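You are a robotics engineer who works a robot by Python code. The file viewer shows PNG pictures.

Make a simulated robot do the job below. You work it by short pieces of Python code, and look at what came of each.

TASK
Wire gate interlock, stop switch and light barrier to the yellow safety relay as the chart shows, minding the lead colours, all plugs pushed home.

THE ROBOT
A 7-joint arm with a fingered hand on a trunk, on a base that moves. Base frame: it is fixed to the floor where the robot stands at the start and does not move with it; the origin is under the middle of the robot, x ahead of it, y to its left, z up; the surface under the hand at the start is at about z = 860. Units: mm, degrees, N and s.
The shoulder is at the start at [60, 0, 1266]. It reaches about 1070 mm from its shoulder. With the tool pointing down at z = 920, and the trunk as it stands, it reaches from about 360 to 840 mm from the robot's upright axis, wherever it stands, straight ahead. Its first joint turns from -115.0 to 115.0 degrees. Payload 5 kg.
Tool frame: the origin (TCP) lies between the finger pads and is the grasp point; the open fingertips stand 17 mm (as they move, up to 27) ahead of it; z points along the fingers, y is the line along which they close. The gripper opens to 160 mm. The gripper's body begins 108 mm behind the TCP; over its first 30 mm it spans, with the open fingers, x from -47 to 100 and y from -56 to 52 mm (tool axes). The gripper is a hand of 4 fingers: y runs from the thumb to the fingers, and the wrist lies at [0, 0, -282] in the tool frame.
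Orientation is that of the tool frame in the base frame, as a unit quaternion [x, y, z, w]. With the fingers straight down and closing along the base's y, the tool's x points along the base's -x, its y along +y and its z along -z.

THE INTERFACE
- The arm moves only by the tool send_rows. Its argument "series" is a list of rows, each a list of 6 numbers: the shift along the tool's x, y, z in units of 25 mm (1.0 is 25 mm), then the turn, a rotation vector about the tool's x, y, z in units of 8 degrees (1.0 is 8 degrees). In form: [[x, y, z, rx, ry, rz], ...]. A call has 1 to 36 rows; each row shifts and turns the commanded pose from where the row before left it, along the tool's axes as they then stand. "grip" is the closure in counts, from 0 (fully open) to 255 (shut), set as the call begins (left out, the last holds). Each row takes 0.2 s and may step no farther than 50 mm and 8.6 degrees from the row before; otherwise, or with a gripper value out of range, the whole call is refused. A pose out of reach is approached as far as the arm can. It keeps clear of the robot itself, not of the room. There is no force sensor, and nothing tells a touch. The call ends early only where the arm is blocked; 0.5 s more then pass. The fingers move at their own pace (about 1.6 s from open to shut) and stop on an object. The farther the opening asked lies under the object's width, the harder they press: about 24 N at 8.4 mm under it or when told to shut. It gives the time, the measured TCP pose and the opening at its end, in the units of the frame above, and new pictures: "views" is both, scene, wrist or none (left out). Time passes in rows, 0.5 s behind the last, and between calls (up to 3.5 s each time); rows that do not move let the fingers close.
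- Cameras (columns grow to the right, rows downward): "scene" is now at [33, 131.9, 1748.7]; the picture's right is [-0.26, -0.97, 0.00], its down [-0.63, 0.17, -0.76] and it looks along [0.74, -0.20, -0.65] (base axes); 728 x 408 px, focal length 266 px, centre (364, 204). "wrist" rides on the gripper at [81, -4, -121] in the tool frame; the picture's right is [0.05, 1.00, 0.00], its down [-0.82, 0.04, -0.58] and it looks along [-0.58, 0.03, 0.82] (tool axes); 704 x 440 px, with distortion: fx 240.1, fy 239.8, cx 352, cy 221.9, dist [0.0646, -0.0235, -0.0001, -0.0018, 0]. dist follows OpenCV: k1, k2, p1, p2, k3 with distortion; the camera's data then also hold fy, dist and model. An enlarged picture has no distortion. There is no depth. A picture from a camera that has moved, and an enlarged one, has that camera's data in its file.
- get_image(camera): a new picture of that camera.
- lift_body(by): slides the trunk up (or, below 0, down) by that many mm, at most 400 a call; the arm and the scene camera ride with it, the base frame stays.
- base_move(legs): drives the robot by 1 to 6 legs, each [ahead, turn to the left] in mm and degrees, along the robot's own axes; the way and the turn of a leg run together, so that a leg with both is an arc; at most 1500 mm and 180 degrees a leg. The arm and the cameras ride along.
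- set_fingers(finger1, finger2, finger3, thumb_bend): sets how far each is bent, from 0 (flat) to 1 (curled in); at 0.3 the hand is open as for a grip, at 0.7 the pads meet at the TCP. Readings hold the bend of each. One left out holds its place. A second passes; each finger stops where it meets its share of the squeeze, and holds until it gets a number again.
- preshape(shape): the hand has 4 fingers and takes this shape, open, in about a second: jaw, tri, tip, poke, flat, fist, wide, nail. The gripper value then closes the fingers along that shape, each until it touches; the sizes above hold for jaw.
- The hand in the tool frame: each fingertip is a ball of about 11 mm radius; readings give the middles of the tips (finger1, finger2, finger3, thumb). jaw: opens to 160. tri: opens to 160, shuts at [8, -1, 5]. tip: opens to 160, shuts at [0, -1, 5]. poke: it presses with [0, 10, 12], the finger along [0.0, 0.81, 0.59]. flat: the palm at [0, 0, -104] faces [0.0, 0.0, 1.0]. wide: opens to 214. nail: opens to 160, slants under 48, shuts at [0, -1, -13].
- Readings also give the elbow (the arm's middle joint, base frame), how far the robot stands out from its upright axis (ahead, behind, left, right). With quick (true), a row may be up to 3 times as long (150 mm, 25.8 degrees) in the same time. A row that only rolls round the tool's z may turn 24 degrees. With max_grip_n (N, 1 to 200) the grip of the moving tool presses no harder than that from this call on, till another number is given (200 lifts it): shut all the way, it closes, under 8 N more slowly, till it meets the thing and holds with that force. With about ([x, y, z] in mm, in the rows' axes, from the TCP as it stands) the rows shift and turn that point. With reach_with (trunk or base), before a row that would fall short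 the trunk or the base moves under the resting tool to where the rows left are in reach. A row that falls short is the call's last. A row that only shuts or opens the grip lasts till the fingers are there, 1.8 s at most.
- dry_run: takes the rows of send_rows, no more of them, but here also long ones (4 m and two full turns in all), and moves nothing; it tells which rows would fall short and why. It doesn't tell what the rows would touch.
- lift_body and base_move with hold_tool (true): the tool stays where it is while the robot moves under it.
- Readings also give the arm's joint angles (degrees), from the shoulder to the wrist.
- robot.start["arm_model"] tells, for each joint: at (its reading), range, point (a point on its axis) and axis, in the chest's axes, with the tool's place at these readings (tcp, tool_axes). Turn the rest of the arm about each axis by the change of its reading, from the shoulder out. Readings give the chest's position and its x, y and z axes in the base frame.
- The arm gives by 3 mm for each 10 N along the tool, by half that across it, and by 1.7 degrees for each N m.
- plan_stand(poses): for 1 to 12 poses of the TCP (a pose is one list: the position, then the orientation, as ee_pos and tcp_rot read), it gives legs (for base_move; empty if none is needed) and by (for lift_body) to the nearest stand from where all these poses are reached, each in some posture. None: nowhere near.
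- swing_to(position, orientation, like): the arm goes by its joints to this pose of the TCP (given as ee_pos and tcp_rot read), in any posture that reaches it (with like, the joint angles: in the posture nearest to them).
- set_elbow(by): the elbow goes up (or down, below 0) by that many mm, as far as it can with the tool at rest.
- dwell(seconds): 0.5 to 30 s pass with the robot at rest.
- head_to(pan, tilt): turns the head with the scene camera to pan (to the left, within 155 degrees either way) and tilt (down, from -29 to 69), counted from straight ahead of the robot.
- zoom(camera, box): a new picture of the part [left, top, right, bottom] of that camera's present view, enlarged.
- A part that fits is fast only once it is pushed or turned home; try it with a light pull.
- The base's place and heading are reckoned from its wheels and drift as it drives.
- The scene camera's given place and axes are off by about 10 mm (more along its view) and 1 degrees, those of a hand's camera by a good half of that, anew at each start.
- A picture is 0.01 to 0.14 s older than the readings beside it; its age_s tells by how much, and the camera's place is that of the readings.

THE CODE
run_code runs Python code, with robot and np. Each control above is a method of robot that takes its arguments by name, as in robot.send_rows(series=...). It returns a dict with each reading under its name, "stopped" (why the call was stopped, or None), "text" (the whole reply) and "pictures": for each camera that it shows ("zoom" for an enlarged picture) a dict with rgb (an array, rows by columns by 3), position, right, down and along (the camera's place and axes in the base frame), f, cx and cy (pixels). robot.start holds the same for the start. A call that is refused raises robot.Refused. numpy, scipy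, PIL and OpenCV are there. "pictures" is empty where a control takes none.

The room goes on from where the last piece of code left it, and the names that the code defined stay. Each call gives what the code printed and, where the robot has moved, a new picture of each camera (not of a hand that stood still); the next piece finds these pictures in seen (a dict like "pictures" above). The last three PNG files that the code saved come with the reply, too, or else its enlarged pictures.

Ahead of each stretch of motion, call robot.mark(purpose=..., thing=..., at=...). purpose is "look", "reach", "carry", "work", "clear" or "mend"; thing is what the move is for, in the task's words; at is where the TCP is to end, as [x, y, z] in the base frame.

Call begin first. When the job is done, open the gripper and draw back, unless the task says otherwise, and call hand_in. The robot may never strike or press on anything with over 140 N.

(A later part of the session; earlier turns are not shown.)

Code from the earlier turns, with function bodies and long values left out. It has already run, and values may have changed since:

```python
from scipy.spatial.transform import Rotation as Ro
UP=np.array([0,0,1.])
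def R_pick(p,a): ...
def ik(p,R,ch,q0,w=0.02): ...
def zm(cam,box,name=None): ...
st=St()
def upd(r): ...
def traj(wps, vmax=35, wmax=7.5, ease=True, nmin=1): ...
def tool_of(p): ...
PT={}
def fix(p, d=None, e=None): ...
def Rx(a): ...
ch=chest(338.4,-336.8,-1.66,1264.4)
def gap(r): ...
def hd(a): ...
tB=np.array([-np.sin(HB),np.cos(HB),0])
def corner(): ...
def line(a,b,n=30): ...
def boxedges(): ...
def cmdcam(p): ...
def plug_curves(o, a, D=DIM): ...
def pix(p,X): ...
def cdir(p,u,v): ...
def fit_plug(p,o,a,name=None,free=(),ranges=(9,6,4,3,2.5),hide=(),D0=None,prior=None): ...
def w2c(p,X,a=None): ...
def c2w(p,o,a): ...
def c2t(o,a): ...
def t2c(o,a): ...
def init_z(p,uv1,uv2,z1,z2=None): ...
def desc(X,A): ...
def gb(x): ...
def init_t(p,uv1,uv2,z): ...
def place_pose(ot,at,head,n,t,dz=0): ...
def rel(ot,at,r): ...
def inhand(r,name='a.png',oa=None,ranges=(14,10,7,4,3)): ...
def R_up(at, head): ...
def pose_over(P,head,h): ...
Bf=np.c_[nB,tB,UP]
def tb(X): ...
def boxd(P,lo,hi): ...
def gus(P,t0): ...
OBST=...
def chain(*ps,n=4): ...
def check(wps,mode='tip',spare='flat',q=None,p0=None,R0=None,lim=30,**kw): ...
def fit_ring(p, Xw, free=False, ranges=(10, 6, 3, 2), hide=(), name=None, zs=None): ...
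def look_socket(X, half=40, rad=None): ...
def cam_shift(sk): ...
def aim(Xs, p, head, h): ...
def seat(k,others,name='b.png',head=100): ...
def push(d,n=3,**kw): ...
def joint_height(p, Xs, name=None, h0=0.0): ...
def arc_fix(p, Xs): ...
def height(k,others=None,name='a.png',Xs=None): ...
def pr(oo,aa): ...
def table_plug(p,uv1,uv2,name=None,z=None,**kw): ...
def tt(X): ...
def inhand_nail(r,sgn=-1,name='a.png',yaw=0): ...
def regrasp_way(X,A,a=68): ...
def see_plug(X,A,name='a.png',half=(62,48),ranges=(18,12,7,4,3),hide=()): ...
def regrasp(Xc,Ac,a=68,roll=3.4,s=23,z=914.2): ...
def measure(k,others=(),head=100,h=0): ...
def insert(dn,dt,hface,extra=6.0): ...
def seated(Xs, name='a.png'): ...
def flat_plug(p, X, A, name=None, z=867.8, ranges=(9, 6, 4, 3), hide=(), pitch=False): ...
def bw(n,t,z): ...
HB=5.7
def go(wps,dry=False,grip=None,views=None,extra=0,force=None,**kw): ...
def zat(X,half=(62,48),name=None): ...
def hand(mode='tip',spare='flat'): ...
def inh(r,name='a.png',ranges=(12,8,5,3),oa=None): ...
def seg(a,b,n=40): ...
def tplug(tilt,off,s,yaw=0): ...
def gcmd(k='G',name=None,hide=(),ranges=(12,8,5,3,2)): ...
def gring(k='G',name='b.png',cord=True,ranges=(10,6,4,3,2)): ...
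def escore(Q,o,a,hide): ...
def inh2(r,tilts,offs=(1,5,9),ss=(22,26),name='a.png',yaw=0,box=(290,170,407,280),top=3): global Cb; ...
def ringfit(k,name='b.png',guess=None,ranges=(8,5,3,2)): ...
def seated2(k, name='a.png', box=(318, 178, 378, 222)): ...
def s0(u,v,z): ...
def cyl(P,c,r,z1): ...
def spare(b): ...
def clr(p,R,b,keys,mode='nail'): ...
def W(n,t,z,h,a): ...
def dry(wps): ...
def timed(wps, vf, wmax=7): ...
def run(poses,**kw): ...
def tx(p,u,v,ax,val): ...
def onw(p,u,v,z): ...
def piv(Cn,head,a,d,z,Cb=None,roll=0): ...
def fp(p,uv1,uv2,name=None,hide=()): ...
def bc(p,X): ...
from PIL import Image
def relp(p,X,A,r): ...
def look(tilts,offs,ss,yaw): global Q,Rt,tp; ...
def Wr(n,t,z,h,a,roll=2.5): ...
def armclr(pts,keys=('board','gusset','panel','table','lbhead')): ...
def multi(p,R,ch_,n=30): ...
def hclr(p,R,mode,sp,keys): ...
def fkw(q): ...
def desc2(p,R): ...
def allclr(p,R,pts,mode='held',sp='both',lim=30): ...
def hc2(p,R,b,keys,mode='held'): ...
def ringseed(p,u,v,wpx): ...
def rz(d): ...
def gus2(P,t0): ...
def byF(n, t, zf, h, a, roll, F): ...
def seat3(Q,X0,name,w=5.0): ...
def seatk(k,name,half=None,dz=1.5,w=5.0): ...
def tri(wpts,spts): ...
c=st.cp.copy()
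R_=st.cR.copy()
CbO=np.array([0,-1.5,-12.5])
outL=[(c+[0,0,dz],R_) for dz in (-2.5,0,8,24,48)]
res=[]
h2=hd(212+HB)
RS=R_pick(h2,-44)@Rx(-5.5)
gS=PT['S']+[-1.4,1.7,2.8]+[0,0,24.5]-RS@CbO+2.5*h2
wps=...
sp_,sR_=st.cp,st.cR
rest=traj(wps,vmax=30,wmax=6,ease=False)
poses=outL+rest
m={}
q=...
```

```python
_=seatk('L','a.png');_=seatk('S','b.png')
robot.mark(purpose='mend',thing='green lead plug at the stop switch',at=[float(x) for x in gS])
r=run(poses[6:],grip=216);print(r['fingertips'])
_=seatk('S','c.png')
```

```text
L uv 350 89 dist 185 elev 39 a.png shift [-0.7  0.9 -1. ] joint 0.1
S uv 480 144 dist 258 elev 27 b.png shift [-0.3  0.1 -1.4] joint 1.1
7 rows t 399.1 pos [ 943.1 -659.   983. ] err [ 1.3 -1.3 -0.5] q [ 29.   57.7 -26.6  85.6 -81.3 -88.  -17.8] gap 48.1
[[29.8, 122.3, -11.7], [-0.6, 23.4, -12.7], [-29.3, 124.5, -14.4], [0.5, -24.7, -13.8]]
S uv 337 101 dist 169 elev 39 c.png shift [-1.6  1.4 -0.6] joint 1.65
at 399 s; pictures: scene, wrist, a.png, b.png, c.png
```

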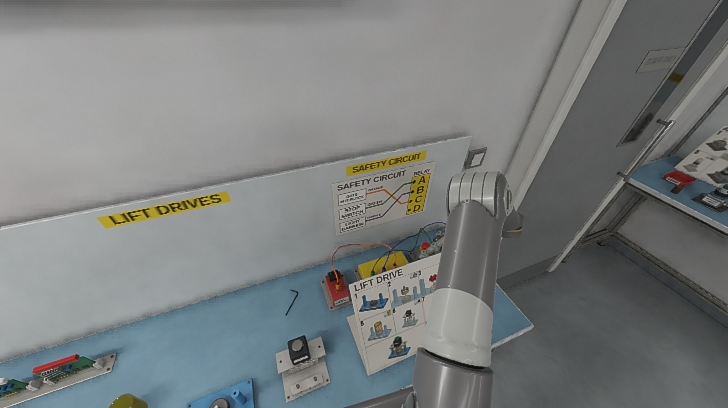

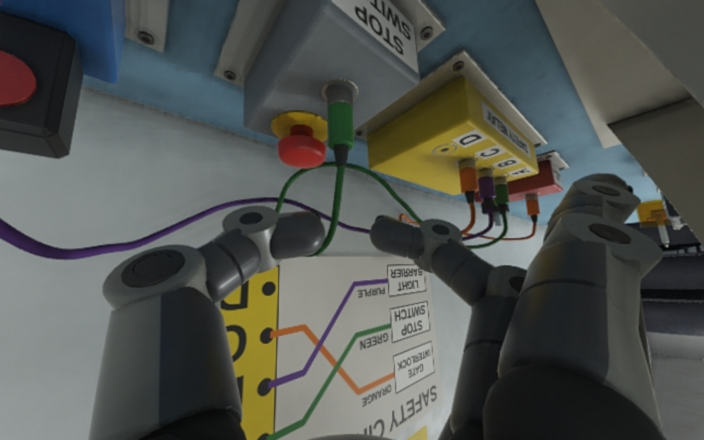

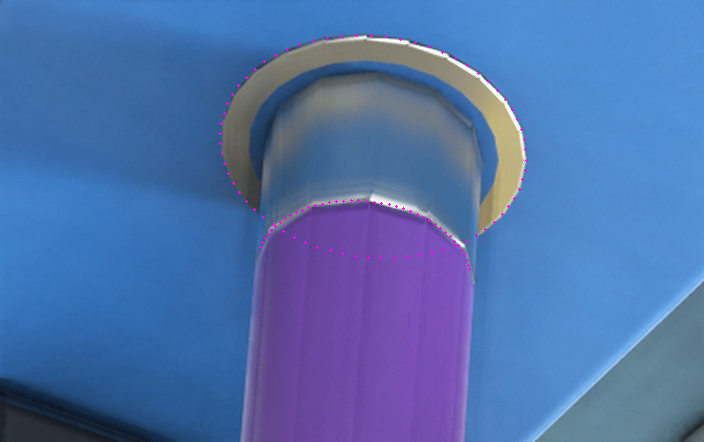

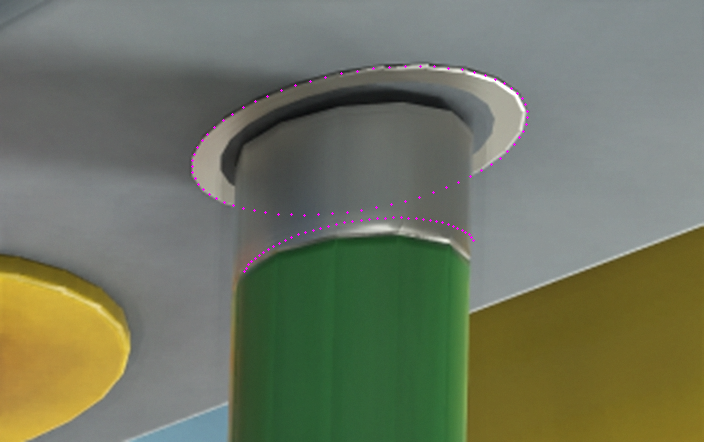

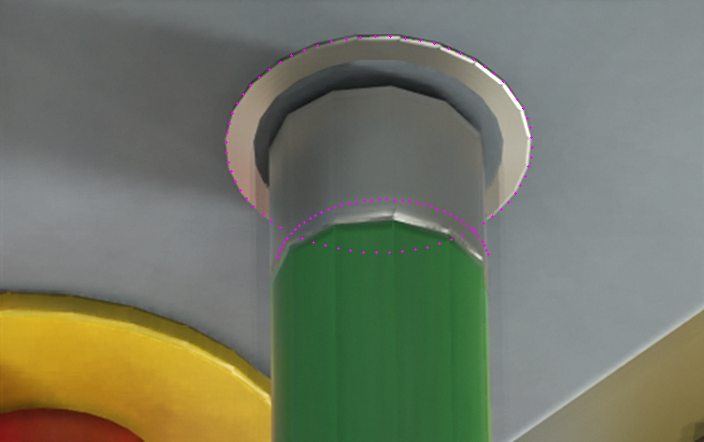

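```python
_=seatk('C','a.png');_=seatk('B','b.png');_=seatk('A','c.png')
```

```text
C uv 466 167 dist 290 elev 21 a.png shift [-0.7  0.4 -1.3] joint -0.3
B uv 484 175 dist 329 elev 19 b.png shift [-0.8  0.4 -1.5] joint -0.3
A uv 499 183 dist 368 elev 17 c.png shift [-0.5  0.  -1.8] joint 0.6
at 399 s; pictures: a.png, b.png, c.png
```

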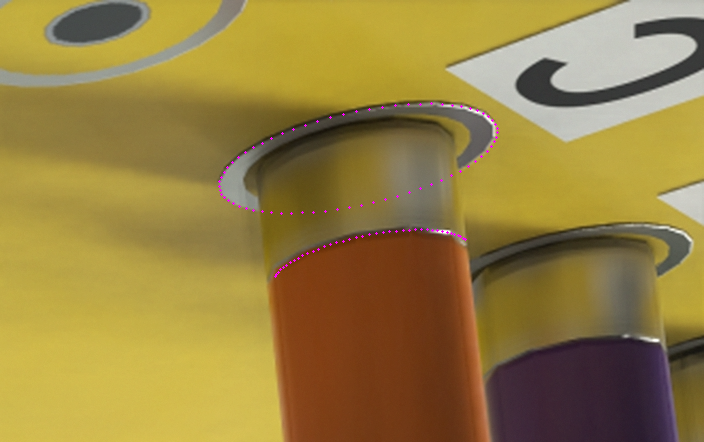

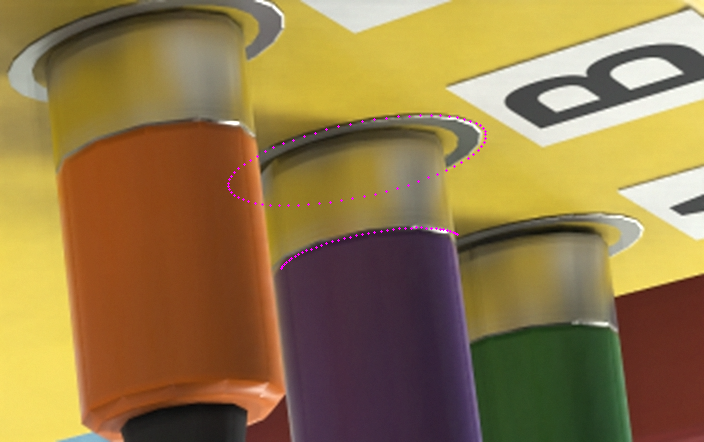

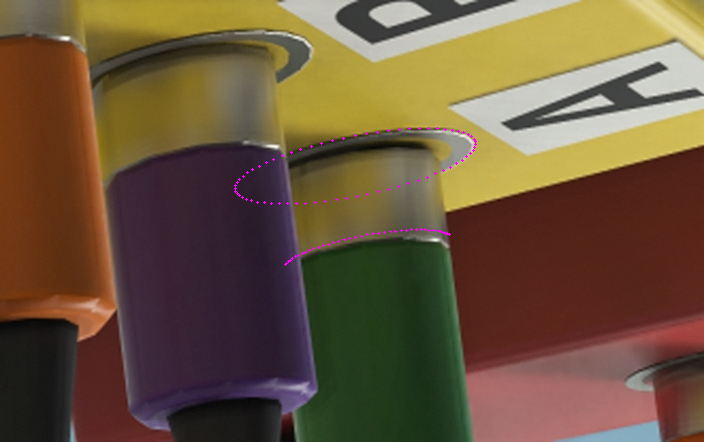

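```python
_=seatk('G','a.png',w=7)
p=zm('wrist',[450,150,520,196]);Image.fromarray(np.clip(p['rgb'].astype(float)*1.4,0,255).astype(np.uint8)).save('b.png')
```

```text
G uv 532 199 dist 494 elev 12 a.png shift [-0.  -0.5 -2.1] joint 0.1
at 399 s; pictures: a.png, b.png
```

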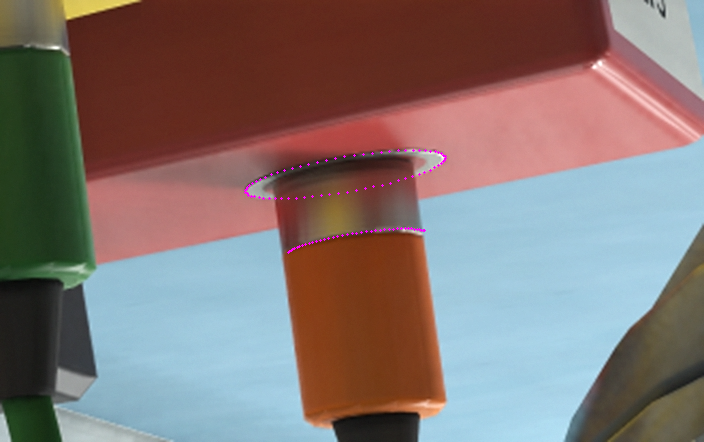

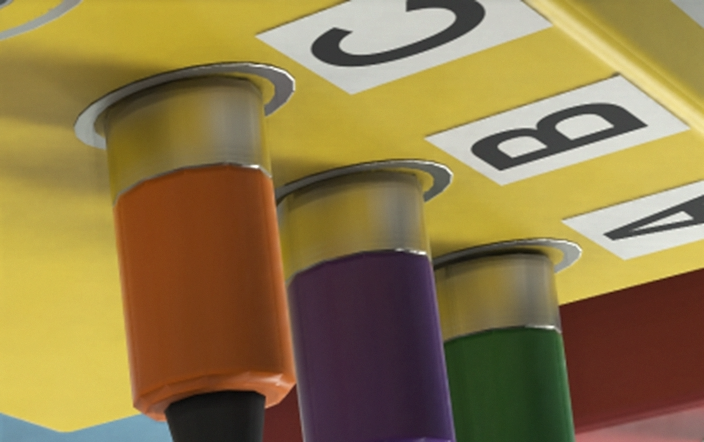

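```python
def stand(k,name='a.png',dz=1.0,half=(50,40)):
    # place of a plug that stands in socket k, as this picture shows it
    p=zat(PT[k]+[0,0,18],half);o,a=w2c(p,PT[k]+[0,0,dz+1],-UP);best=[]
    q=fix(p)
    for e in (-2,0,2):
        for f_ in (-1.5,0,1.5):
            o,a=w2c(p,PT[k]+[0,0,dz+1]+e*q['right']+f_*q['down'],-UP)
            try:
                pr=lambda oo,aa,a0=a:60*(aa-a0)
                o,a,D,rms=fit_plug(p,o,a,None,ranges=(10,6,4,3),prior=pr);best.append((escore(p,o,a,[]),o,a))
            except Exception as ex: print(ex)
    best.sort(key=lambda x:-x[0]);o,a,D,rms=fit_plug(p,best[0][1],best[0][2],name,ranges=(3,2.5))
    ot_,at_=c2t(o,a);tp,Rt=tool_of(p);X=tp+Rt@ot_;A=Rt@at_
    print(k,'face-PT',((X-PT[k])@Bf).round(1),'lean',np.degrees((A@Bf)[:2]).round(1),'rms',round(rms,2));return X,A,p
X,A,p=stand('S')
tp,Rt=tool_of(p);print(gb(tp),gb(st.cp))
```

```text
S face-PT [-0.3  2.   0.4] lean [-4.5 -2.7] rms 0.62
[   4.5 -381.6  982. ] [   5.2 -381.5  983.5]
at 399 s; pictures: a.png
```

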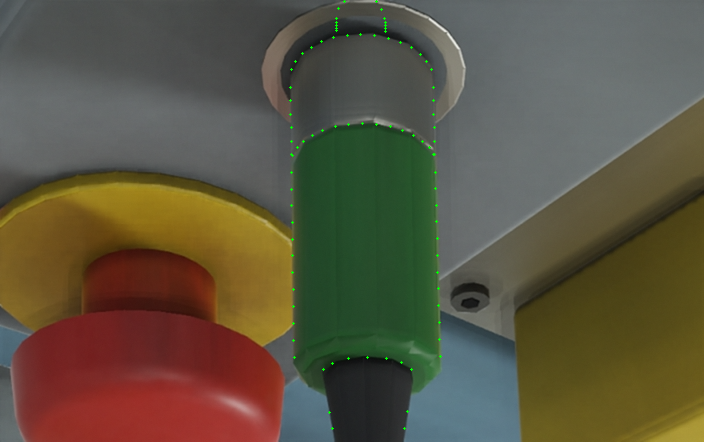

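```python
XS,AS=X,A
tgt=bc(p,XS-25.5*AS+1.5*h2);gS2=tgt-RS@np.array([0,-1.2,-12.8]);print(gb(gS2),gb(gS))
wps=[(gS2+[0,0,28],rz(1)@RS),(gS2,RS)]
check(wps,'nail','flat',vmax=10,lim=20)
r=go(wps,vmax=16)
inh2(r,(40,46,50),offs=(0,3),ss=(24,27),yaw=-5,top=3)
tp,Rt=tool_of(st.Q);ax=Rt@st.at;lat=np.cross(UP,h2);print('lean along',np.degrees(ax@h2).round(1),'lateral',np.degrees(ax@lat).round(1))
```

```text
[   7.6 -381.7  921.3] [   2.7 -383.1  921.5]
9 rows; ik err 0.0 q end [ 29.  64. -26.  84. -78. -84. -23.] min|q6| 84.0 {'board': (10, 8, 'arm'), 'gusset': (11, 8, [30.0, 101.0, -45.0]), 'stop': (14, 8, [0.0, -26.0, -14.0]), 'estop': (7, 6, [0.0, -26.0, -14.0]), 'splug': (2, 0, [0.0, -26.0, -14.0])}
t 400.7 pos [ 945.8 -658.7  920.9] err [ 1.7 -1.  -0.4] rot err [ 0.33  0.12 -0.26] q [ 29.4  63.9 -25.4  84.3 -78.4 -83.6 -22.6] 
 bend [0.03, 0.69, 0.01, 0.55] tips [[29.8, 122.3, -11.7], [-0.6, 23.4, -12.7], [-29.3, 124.5, -14.4], [0.5, -24.7, -13.8]] gap 48.1 elbow [701.6, -541.5, 1403.3]
23.5 pinch s -24.5 off [-0.4  0.7  0.5] tilt 46.9 yaw -3.6
23.5 pinch s -24.5 off [-0.4  0.7  0.5] tilt 47.0 yaw -3.6
23.5 pinch s -24.5 off [-0.4  0.7  0.5] tilt 47.0 yaw -3.6
face [18.28 -2.88  2.88] pinch s -24.5 off [-0.4  0.7  0.5] tilt 47.0 yaw -3.6 rms 0.54
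lean along 2.9 lateral -0.4
at 401 s; pictures: scene, wrist, a.png
```

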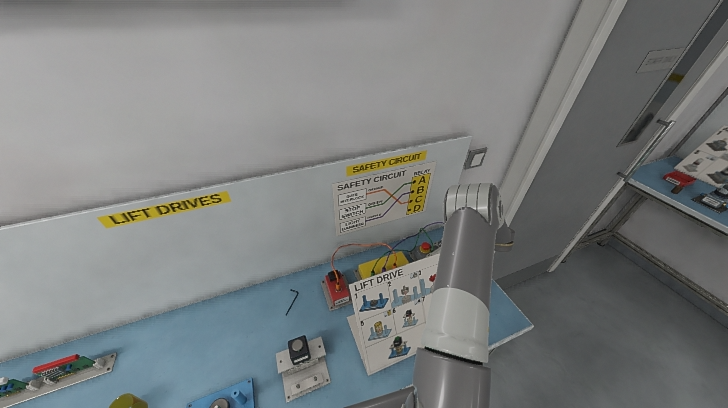

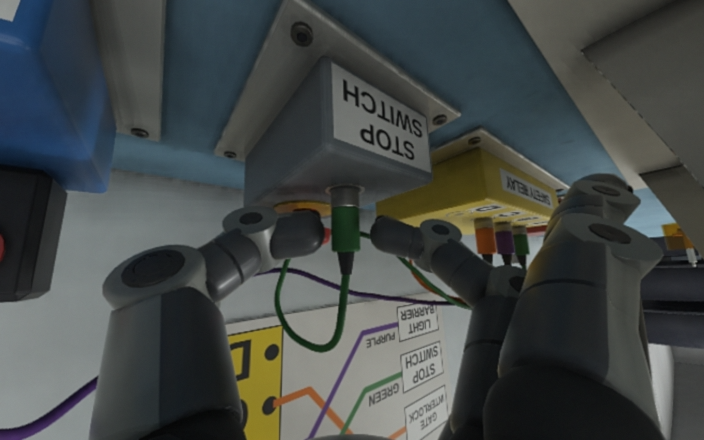

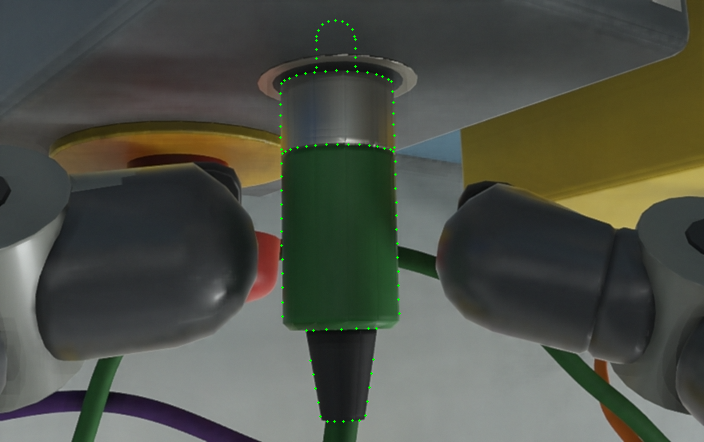

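```python
r=robot.send_rows(series=[[0.]*6],grip=255,max_grip_n=200);upd(r);print(gap(r),r['fingertips'],r['ee_pos'])
robot.mark(purpose='work',thing='green lead plug into the stop switch',at=[float(x) for x in st.cp-[0,0,2]])
c=st.cp.copy()
poses=[(c+1.6*h2*k-[0,0,z],st.cR) for k,z in ((0.7,1),(1,3.5),(1,6),(1,8.5))]
r=run(poses,grip=255,max_grip_n=200);print(r['fingertips'])
inh2(r,(44,47),offs=(0,2),ss=(23,25),yaw=-4,top=2)
tp,Rt=tool_of(st.Q);ax=Rt@st.at;print('lean along',np.degrees(ax@h2).round(1),'lateral',np.degrees(ax@lat).round(1))
_=seatk('S','b.png')
```

```text
32.0 [[30.1, 104.5, -0.1], [-0.3, 14.0, -13.7], [-30.6, 104.6, 0.5], [0.4, -18.0, -14.6]] [946.1, -658.7, 919.6]
4 rows t 403.4 pos [ 945.1 -657.8  917.9] err [2.2 0.8 5.1] q [ 29.5  64.4 -25.4  83.9 -78.3 -83.6 -23. ] gap 32.0
[[29.8, 95.1, 4.1], [-0.3, 14.0, -13.7], [-30.1, 103.2, 2.0], [0.4, -18.0, -14.6]]
21.6 pinch s -23.0 off [-1.8 -0.7  1.8] tilt 45.9 yaw -2.8
21.5 pinch s -23.0 off [-1.7 -0.7  1.7] tilt 45.2 yaw -2.7
face [17.43 -2.38  0.85] pinch s -22.8 off [-1.7 -0.7  1.6] tilt 43.5 yaw -2.7 rms 0.41
lean along -0.6 lateral -1.3
S uv 343 207 dist 137 elev 17 b.png shift [-1.5  0.9 -2.2] joint -0.1
at 403 s; pictures: scene, wrist, a.png, b.png
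```

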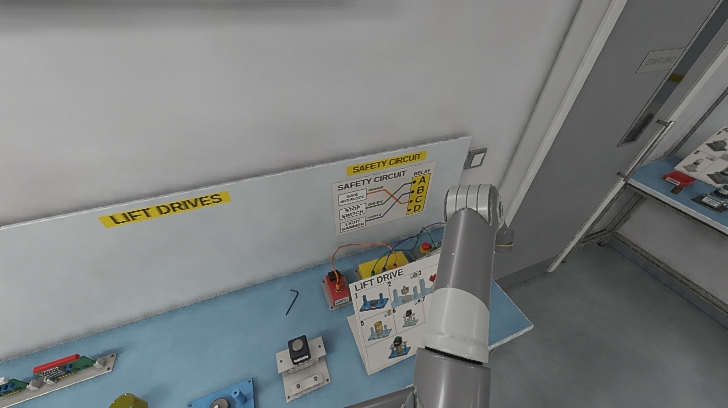

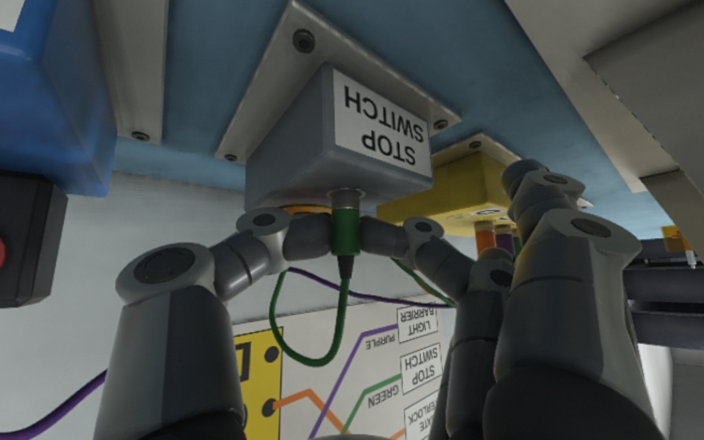

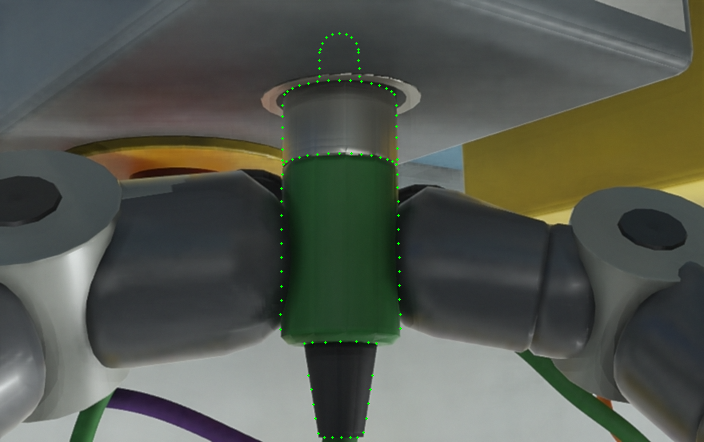

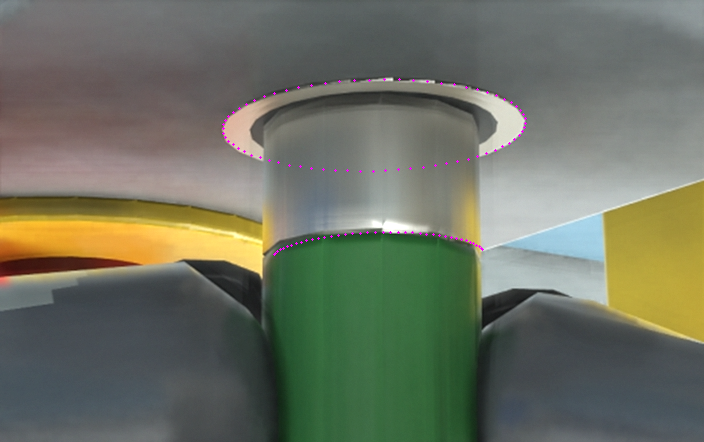

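```python
r=push(np.array([0,0,-3.0])-0.4*lat,2,grip=255,max_grip_n=200)
inh2(r,(44,),offs=(-2,0),ss=(22,),yaw=-3,top=2)
tp,Rt=tool_of(st.Q);ax=Rt@st.at;print('lean along',np.degrees(ax@h2).round(1),'lateral',np.degrees(ax@lat).round(1))
_=seatk('S','b.png')
```

```text
t 404.0 None pos [ 945.5 -658.3  916.8] err [2.9 0.  7. ] tips [-0.4, 13.5, -13.5] [0.5, -17.9, -16.5] 31.6 [0.26, 0.74, 0.18, 0.88]
21.6 pinch s -22.8 off [-1.5 -1.1  1.4] tilt 44.3 yaw -3.0
21.6 pinch s -22.8 off [-1.4 -1.1  1.3] tilt 44.5 yaw -3.0
face [17.45 -2.33 -0.1 ] pinch s -22.8 off [-1.5 -1.1  1.4] tilt 44.4 yaw -3.0 rms 0.51
lean along 0.3 lateral -0.7
S uv 343 207 dist 135 elev 17 b.png shift [-1.5  1.1 -1.6] joint -0.2
at 404 s; pictures: scene, wrist, a.png, b.png
```

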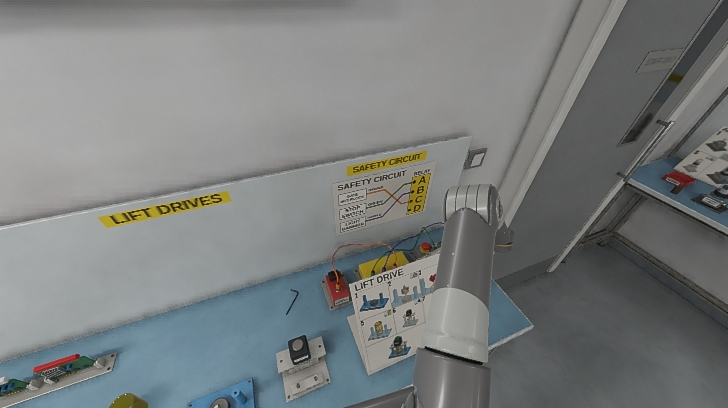

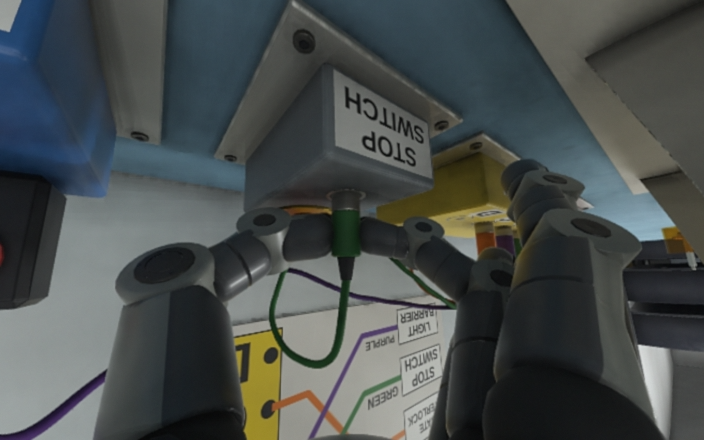

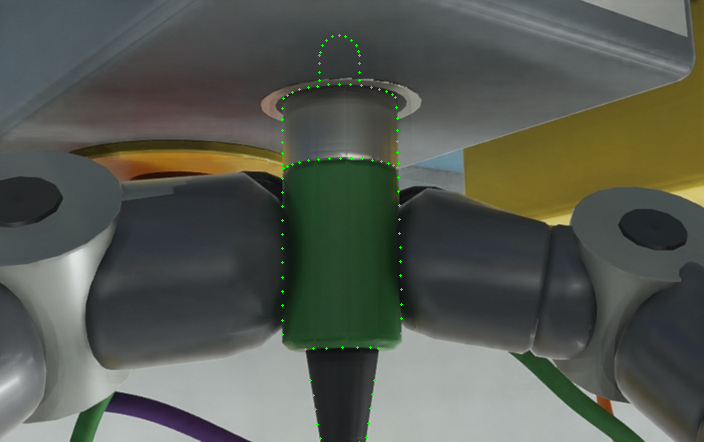

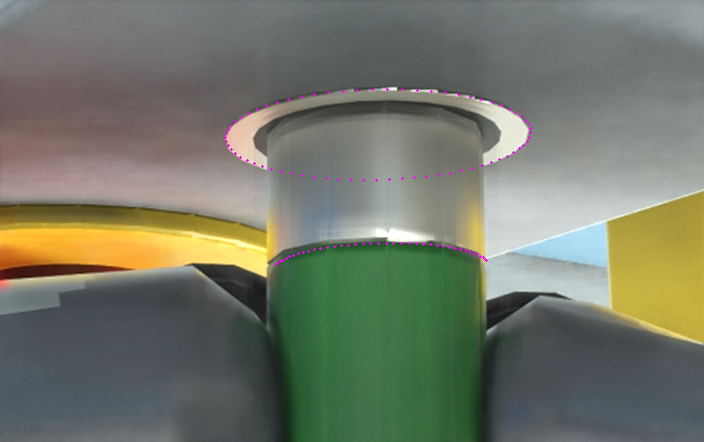

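```python
r=push([0,0,12.0],4,grip=255,max_grip_n=200)
_=seatk('S','b.png')
```

```text
t 405.1 None pos [ 945.1 -657.7  919.6] err [ 2.5  0.6 -2.2] tips [-0.1, 13.9, -13.3] [-0.2, -18.1, -14.8] 32.0 [0.26, 0.73, 0.18, 0.58]
S uv 343 203 dist 137 elev 18 b.png shift [-0.7  0.4 -1.2] joint -0.15
at 405 s; pictures: scene, wrist, b.png
```

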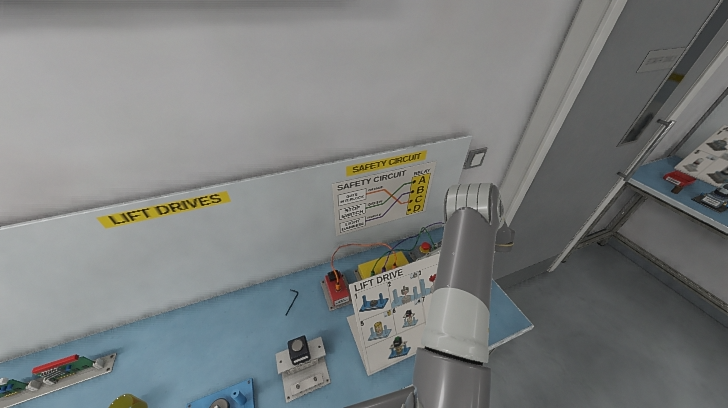

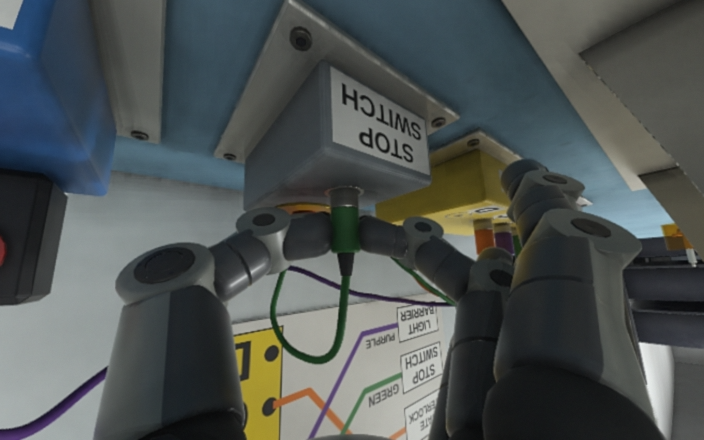

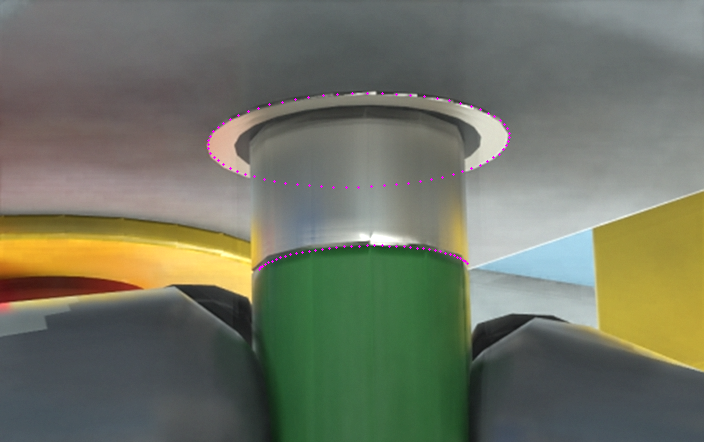

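```python
r=push([0,0,1.8],1,grip=255,max_grip_n=200)
_=seatk('S','b.png')
```

```text
t 405.5 None pos [ 943.7 -657.9  919.8] err [ 1.1  0.4 -3.8] tips [0.1, 14.3, -11.7] [-0.1, -19.9, -14.9] 34.3 [0.26, 0.73, 0.18, 0.58]
S uv 342 198 dist 137 elev 19 b.png shift [-0.8  0.9  0.4] joint 0.65
at 406 s; pictures: scene, wrist, b.png
```

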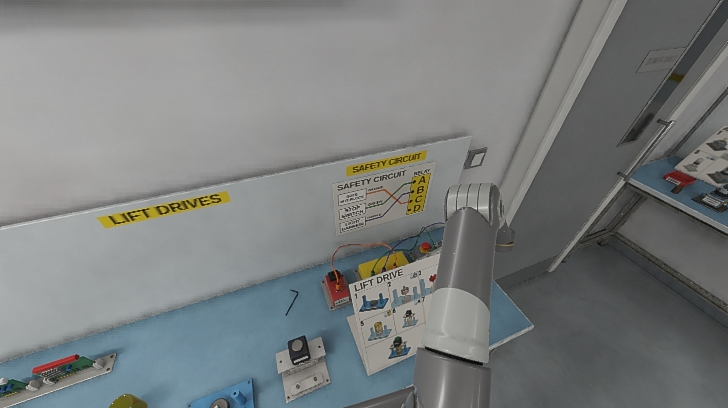

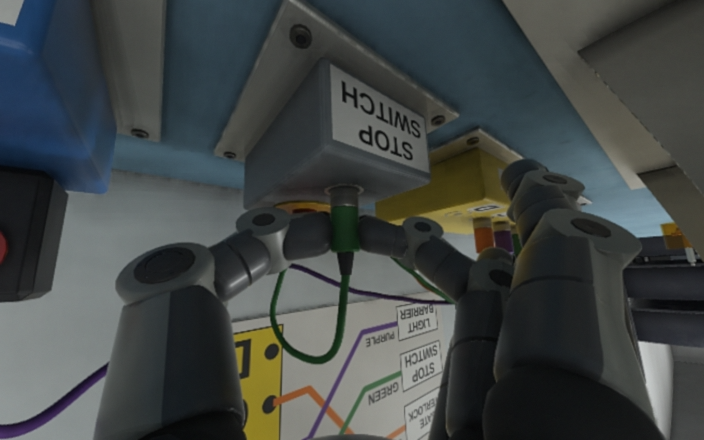

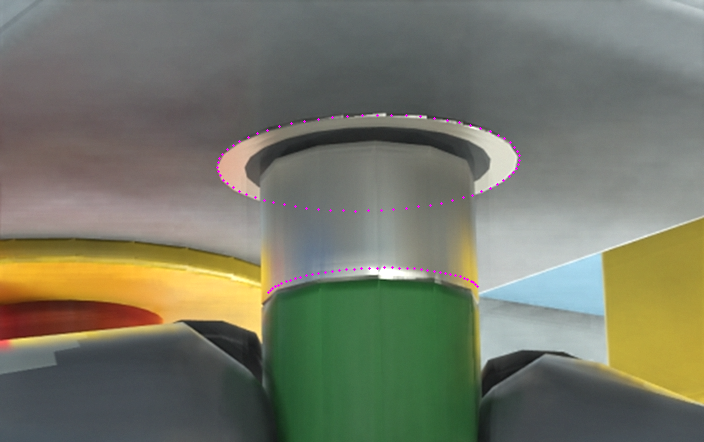

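```python
robot.mark(purpose='mend',thing='green lead plug at the stop switch',at=[float(x) for x in st.cp+[0,0,9]])
r=push([0,0,9.5],3,grip=255,max_grip_n=200)
inh2(r,(40,46,52),offs=(-2,1),ss=(23,),yaw=-3,top=2)
tp,Rt=tool_of(st.Q);ax=Rt@st.at;print('lean along',np.degrees(ax@h2).round(1),'lateral',np.degrees(ax@lat).round(1))
p=zm('wrist',[310,160,376,204],'b.png')
```

```text
t 407.3 None pos [ 943.1 -657.6  931.3] err [ 0.5  0.7 -1.8] tips [0.5, 13.9, -12.2] [-0.2, -18.3, -15.7] 32.4 [0.26, 0.73, 0.18, 0.58]
24.6 pinch s -23.6 off [-1.3 -0.7  1.2] tilt 44.5 yaw -2.9
24.6 pinch s -23.6 off [-1.3 -0.7  1.2] tilt 44.6 yaw -2.9
face [17.98 -2.71  1.58] pinch s -23.6 off [-1.3 -0.7  1.2] tilt 44.6 yaw -2.9 rms 0.46
lean along 0.5 lateral -1.4
at 407 s; pictures: scene, wrist, a.png, b.png
```

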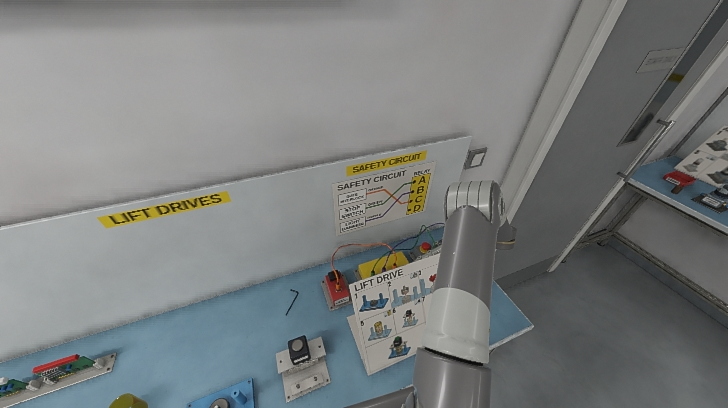

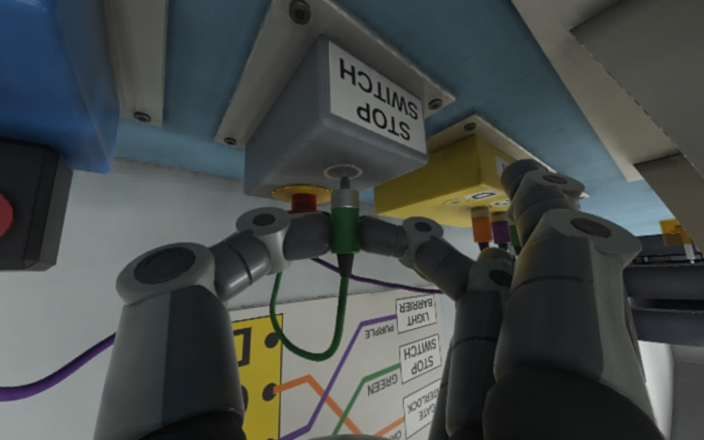

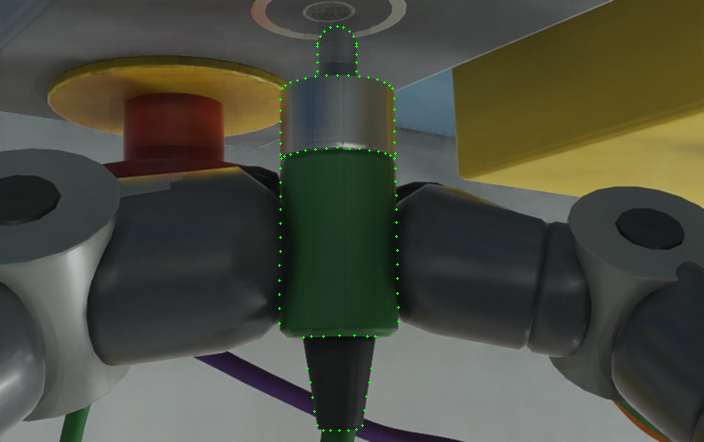

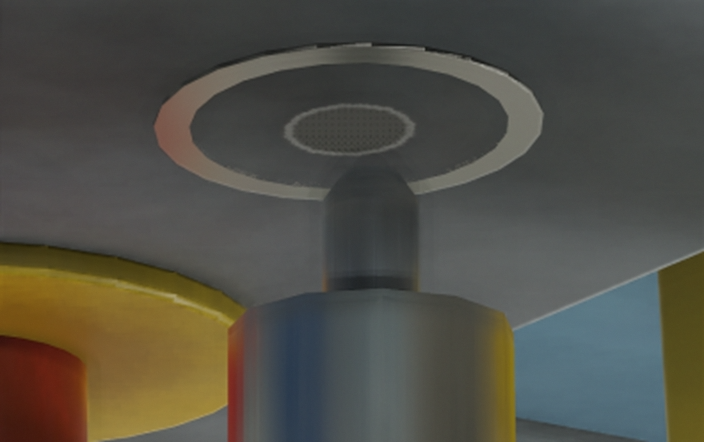

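```python
g=ringseed(p,349,124,388);print((g-PT['S']).round(1))
Xs,p=ringfit('S',guess=g,ranges=(6,4,3,2))
tp,Rt=tool_of(p);pin=tp+Rt@(st.ot+6.8*st.at);d=pin-Xs;print('along',round(d@h2,2),'lateral',round(d@lat,2),'z',d[2].round(2))
pn,Rn=aim(Xs,p,212+HB,d[2]+6.8)
print(((pn-st.cp)@Bf).round(2),np.degrees(Ro.from_matrix(Rn@st.cR.T).as_rotvec()).round(2))
check([(pn,Rn),(pn-[0,0,12],Rn)],'held','bent',vmax=5,lim=20)
```

```text
[-1.   0.9  1.3]
by ring [-0.86  0.96  1.58]
along 2.51 lateral -0.78 z 6.18
pin-socket (n,t,z) [-2.55 -0.67  6.18] lean (n,t) deg [-1.2  0.9]
[2.25 0.86 0.05] [-0.78 -1.25 -0.85]
5 rows; ik err 0.0 q end [ 29.  63. -25.  86. -77. -82. -26.] min|q6| 82.0 {'board': (7, 4, 'arm'), 'stop': (12, 4, [0.0, -36.0, -17.0]), 'estop': (6, 4, [0.0, -28.0, -15.0]), 'splug': (-4, 0, [0.0, -20.0, -14.0])}
at 407 s; pictures: b.png
```

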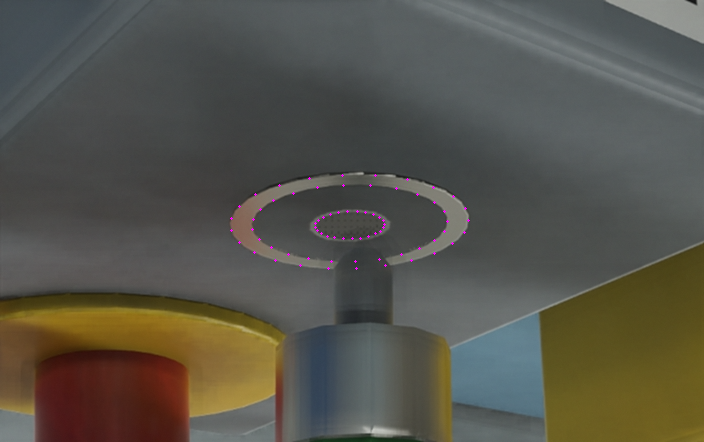

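```python
Rn2=Ro.from_rotvec(np.radians([-0.78,-1.25,0])*0.7).as_matrix()@st.cR
pinT=st.ot+6.8*st.at
c=st.cp+st.cR@pinT-Rn2@pinT-1.7*h2+0.6*lat
robot.mark(purpose='work',thing='green lead plug into the stop switch',at=[float(x) for x in c-[0,0,13]])
poses=[(c-[0,0,z],Rn2) for z in (0.8,2.4,4.8,7.2,9.2,11)]
r=run(poses,grip=255,max_grip_n=200);print(r['fingertips'])
inh2(r,(44,),offs=(-2,),ss=(23,),yaw=-3,top=1)
tp,Rt=tool_of(st.Q);ax=Rt@st.at;print('lean along',np.degrees(ax@h2).round(1),'lateral',np.degrees(ax@lat).round(1))
p=zm('wrist',[310,164,376,208],'b.png')
```

```text
6 rows t 408.8 pos [ 945.7 -658.   923.8] err [ 1.7 -0.4  1.6] q [ 29.5  63.3 -25.2  85.1 -78.  -83.3 -24. ] gap 32.4
[[29.8, 95.1, 4.1], [0.5, 13.9, -12.2], [-30.1, 103.2, 2.0], [-0.2, -18.3, -15.7]]
23.9 pinch s -23.1 off [-1.6 -0.7  1.6] tilt 45.6 yaw -2.9
face [18.25 -2.68  0.57] pinch s -23.1 off [-1.5 -0.7  1.5] tilt 45.9 yaw -2.9 rms 0.6
lean along 1.2 lateral -0.3
at 409 s; pictures: scene, wrist, a.png, b.png
```

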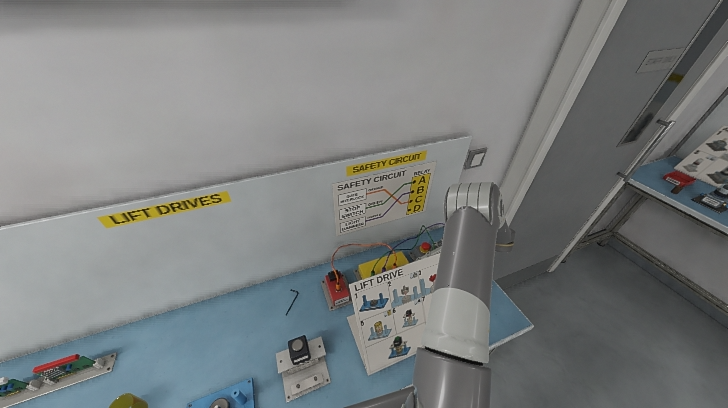

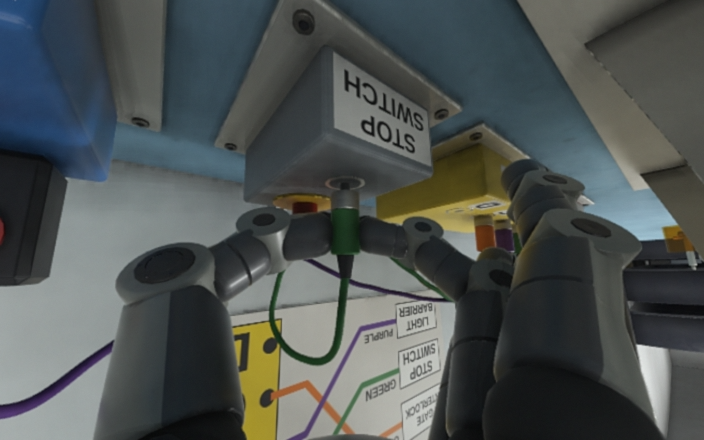

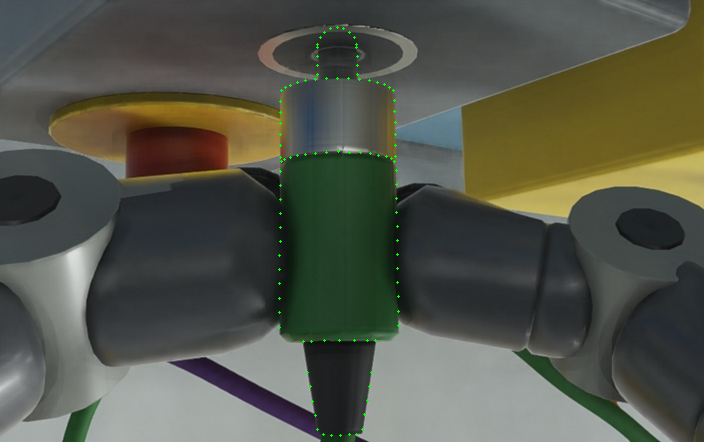

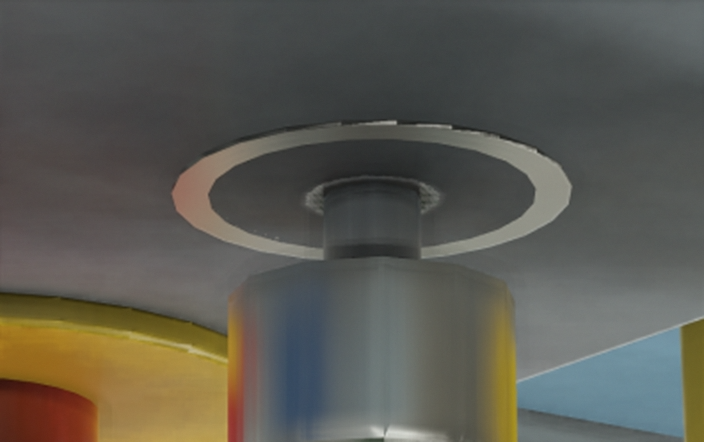

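```python
r=push(np.array([0,0,-12.4])+0.7*h2,6,grip=255,max_grip_n=200)
inh2(r,(44,),offs=(-2,),ss=(22.5,),yaw=-3,top=1)
tp,Rt=tool_of(st.Q);ax=Rt@st.at;print('lean along',np.degrees(ax@h2).round(1),'lateral',np.degrees(ax@lat).round(1),'cmd z',st.cp[2])
_=seatk('S','b.png')
```

```text
t 410.2 None pos [ 946.7 -656.8  916.7] err [3.2 1.2 6.9] tips [-0.1, 13.0, -14.2] [0.3, -18.5, -16.5] 31.6 [0.26, 0.74, 0.19, 0.88]
21.9 pinch s -22.7 off [-1.6 -1.8  1.5] tilt 46.4 yaw -2.6
face [18.2  -2.02 -1.28] pinch s -22.8 off [-1.6 -1.8  1.5] tilt 46.7 yaw -2.6 rms 0.61
lean along 2.2 lateral -0.2 cmd z 909.7531402539092
S uv 344 204 dist 134 elev 17 b.png shift [-1.1  1.2  0.1] joint -0.2
at 410 s; pictures: scene, wrist, a.png, b.png
```

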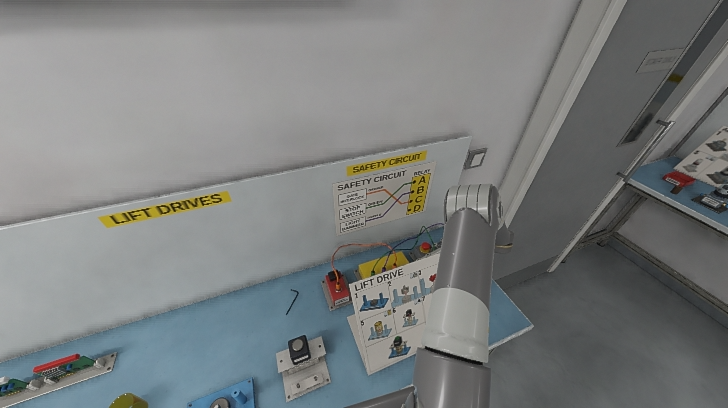

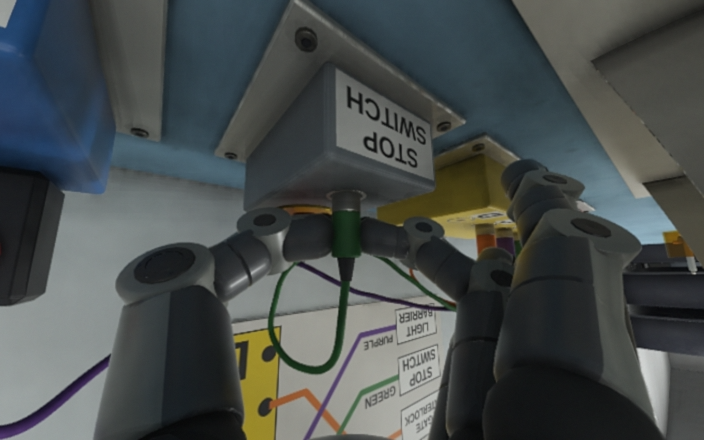

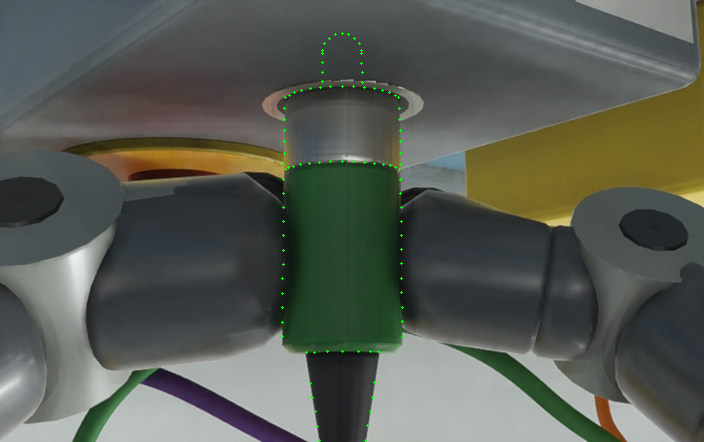

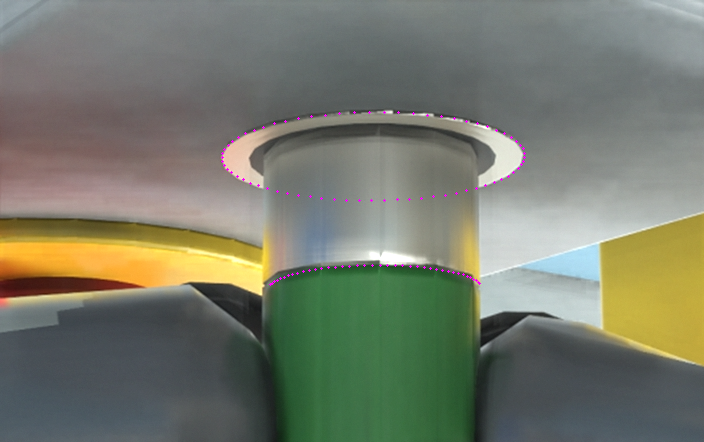

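```python
r=push([0,0,921.9-st.cp[2]],4,grip=255,max_grip_n=200)
_=seatk('S','b.png')
```

```text
t 411.4 None pos [ 946.  -657.9  919.1] err [ 2.5  0.1 -2.8] tips [0.0, 14.5, -12.8] [0.2, -18.4, -14.8] 33.0 [0.26, 0.73, 0.19, 0.58]
S uv 342 200 dist 137 elev 18 b.png shift [-1.3  1.5  0.5] joint 0.05
at 411 s; pictures: scene, wrist, b.png
```

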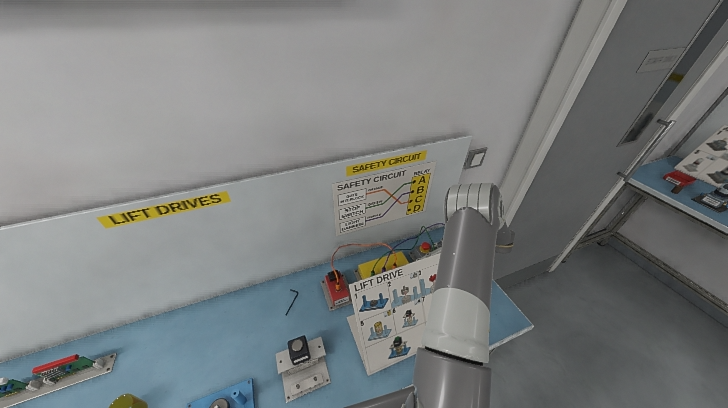

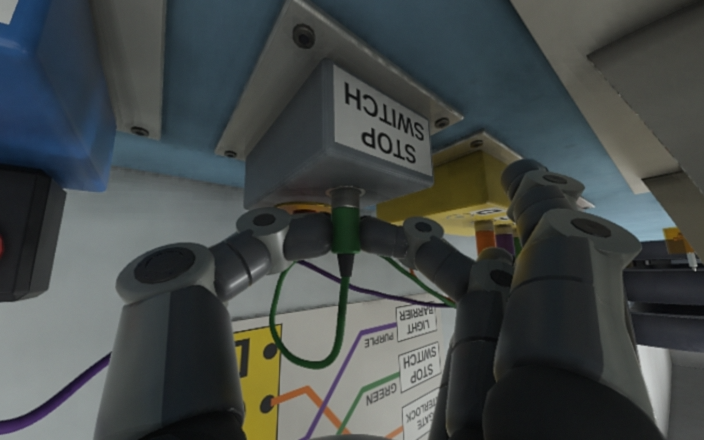

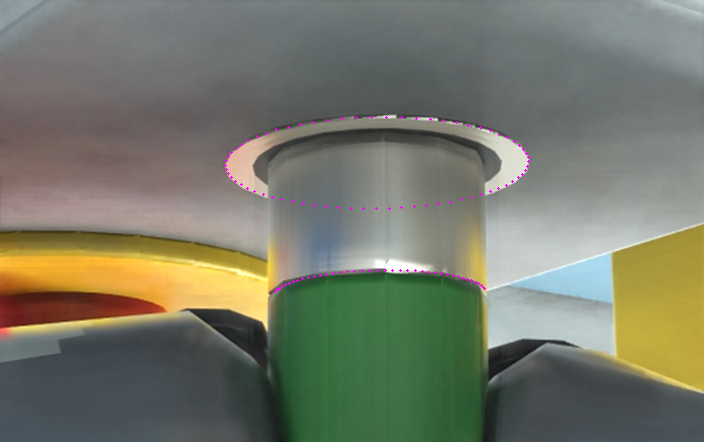

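```python
r=robot.dwell(seconds=1.5);upd(r);print(r['time_s'],r['ee_pos'],r['fingertips'])
_=seatk('S','b.png')
```

```text
412.9 [946.3, -657.9, 919.2] [[29.8, 95.1, 4.1], [0.0, 14.5, -12.8], [-30.5, 101.5, 1.6], [0.2, -18.4, -14.8]]
S uv 342 199 dist 137 elev 18 b.png shift [-1.3  1.5  0.5] joint 0.3
at 413 s; pictures: scene, wrist, b.png
```

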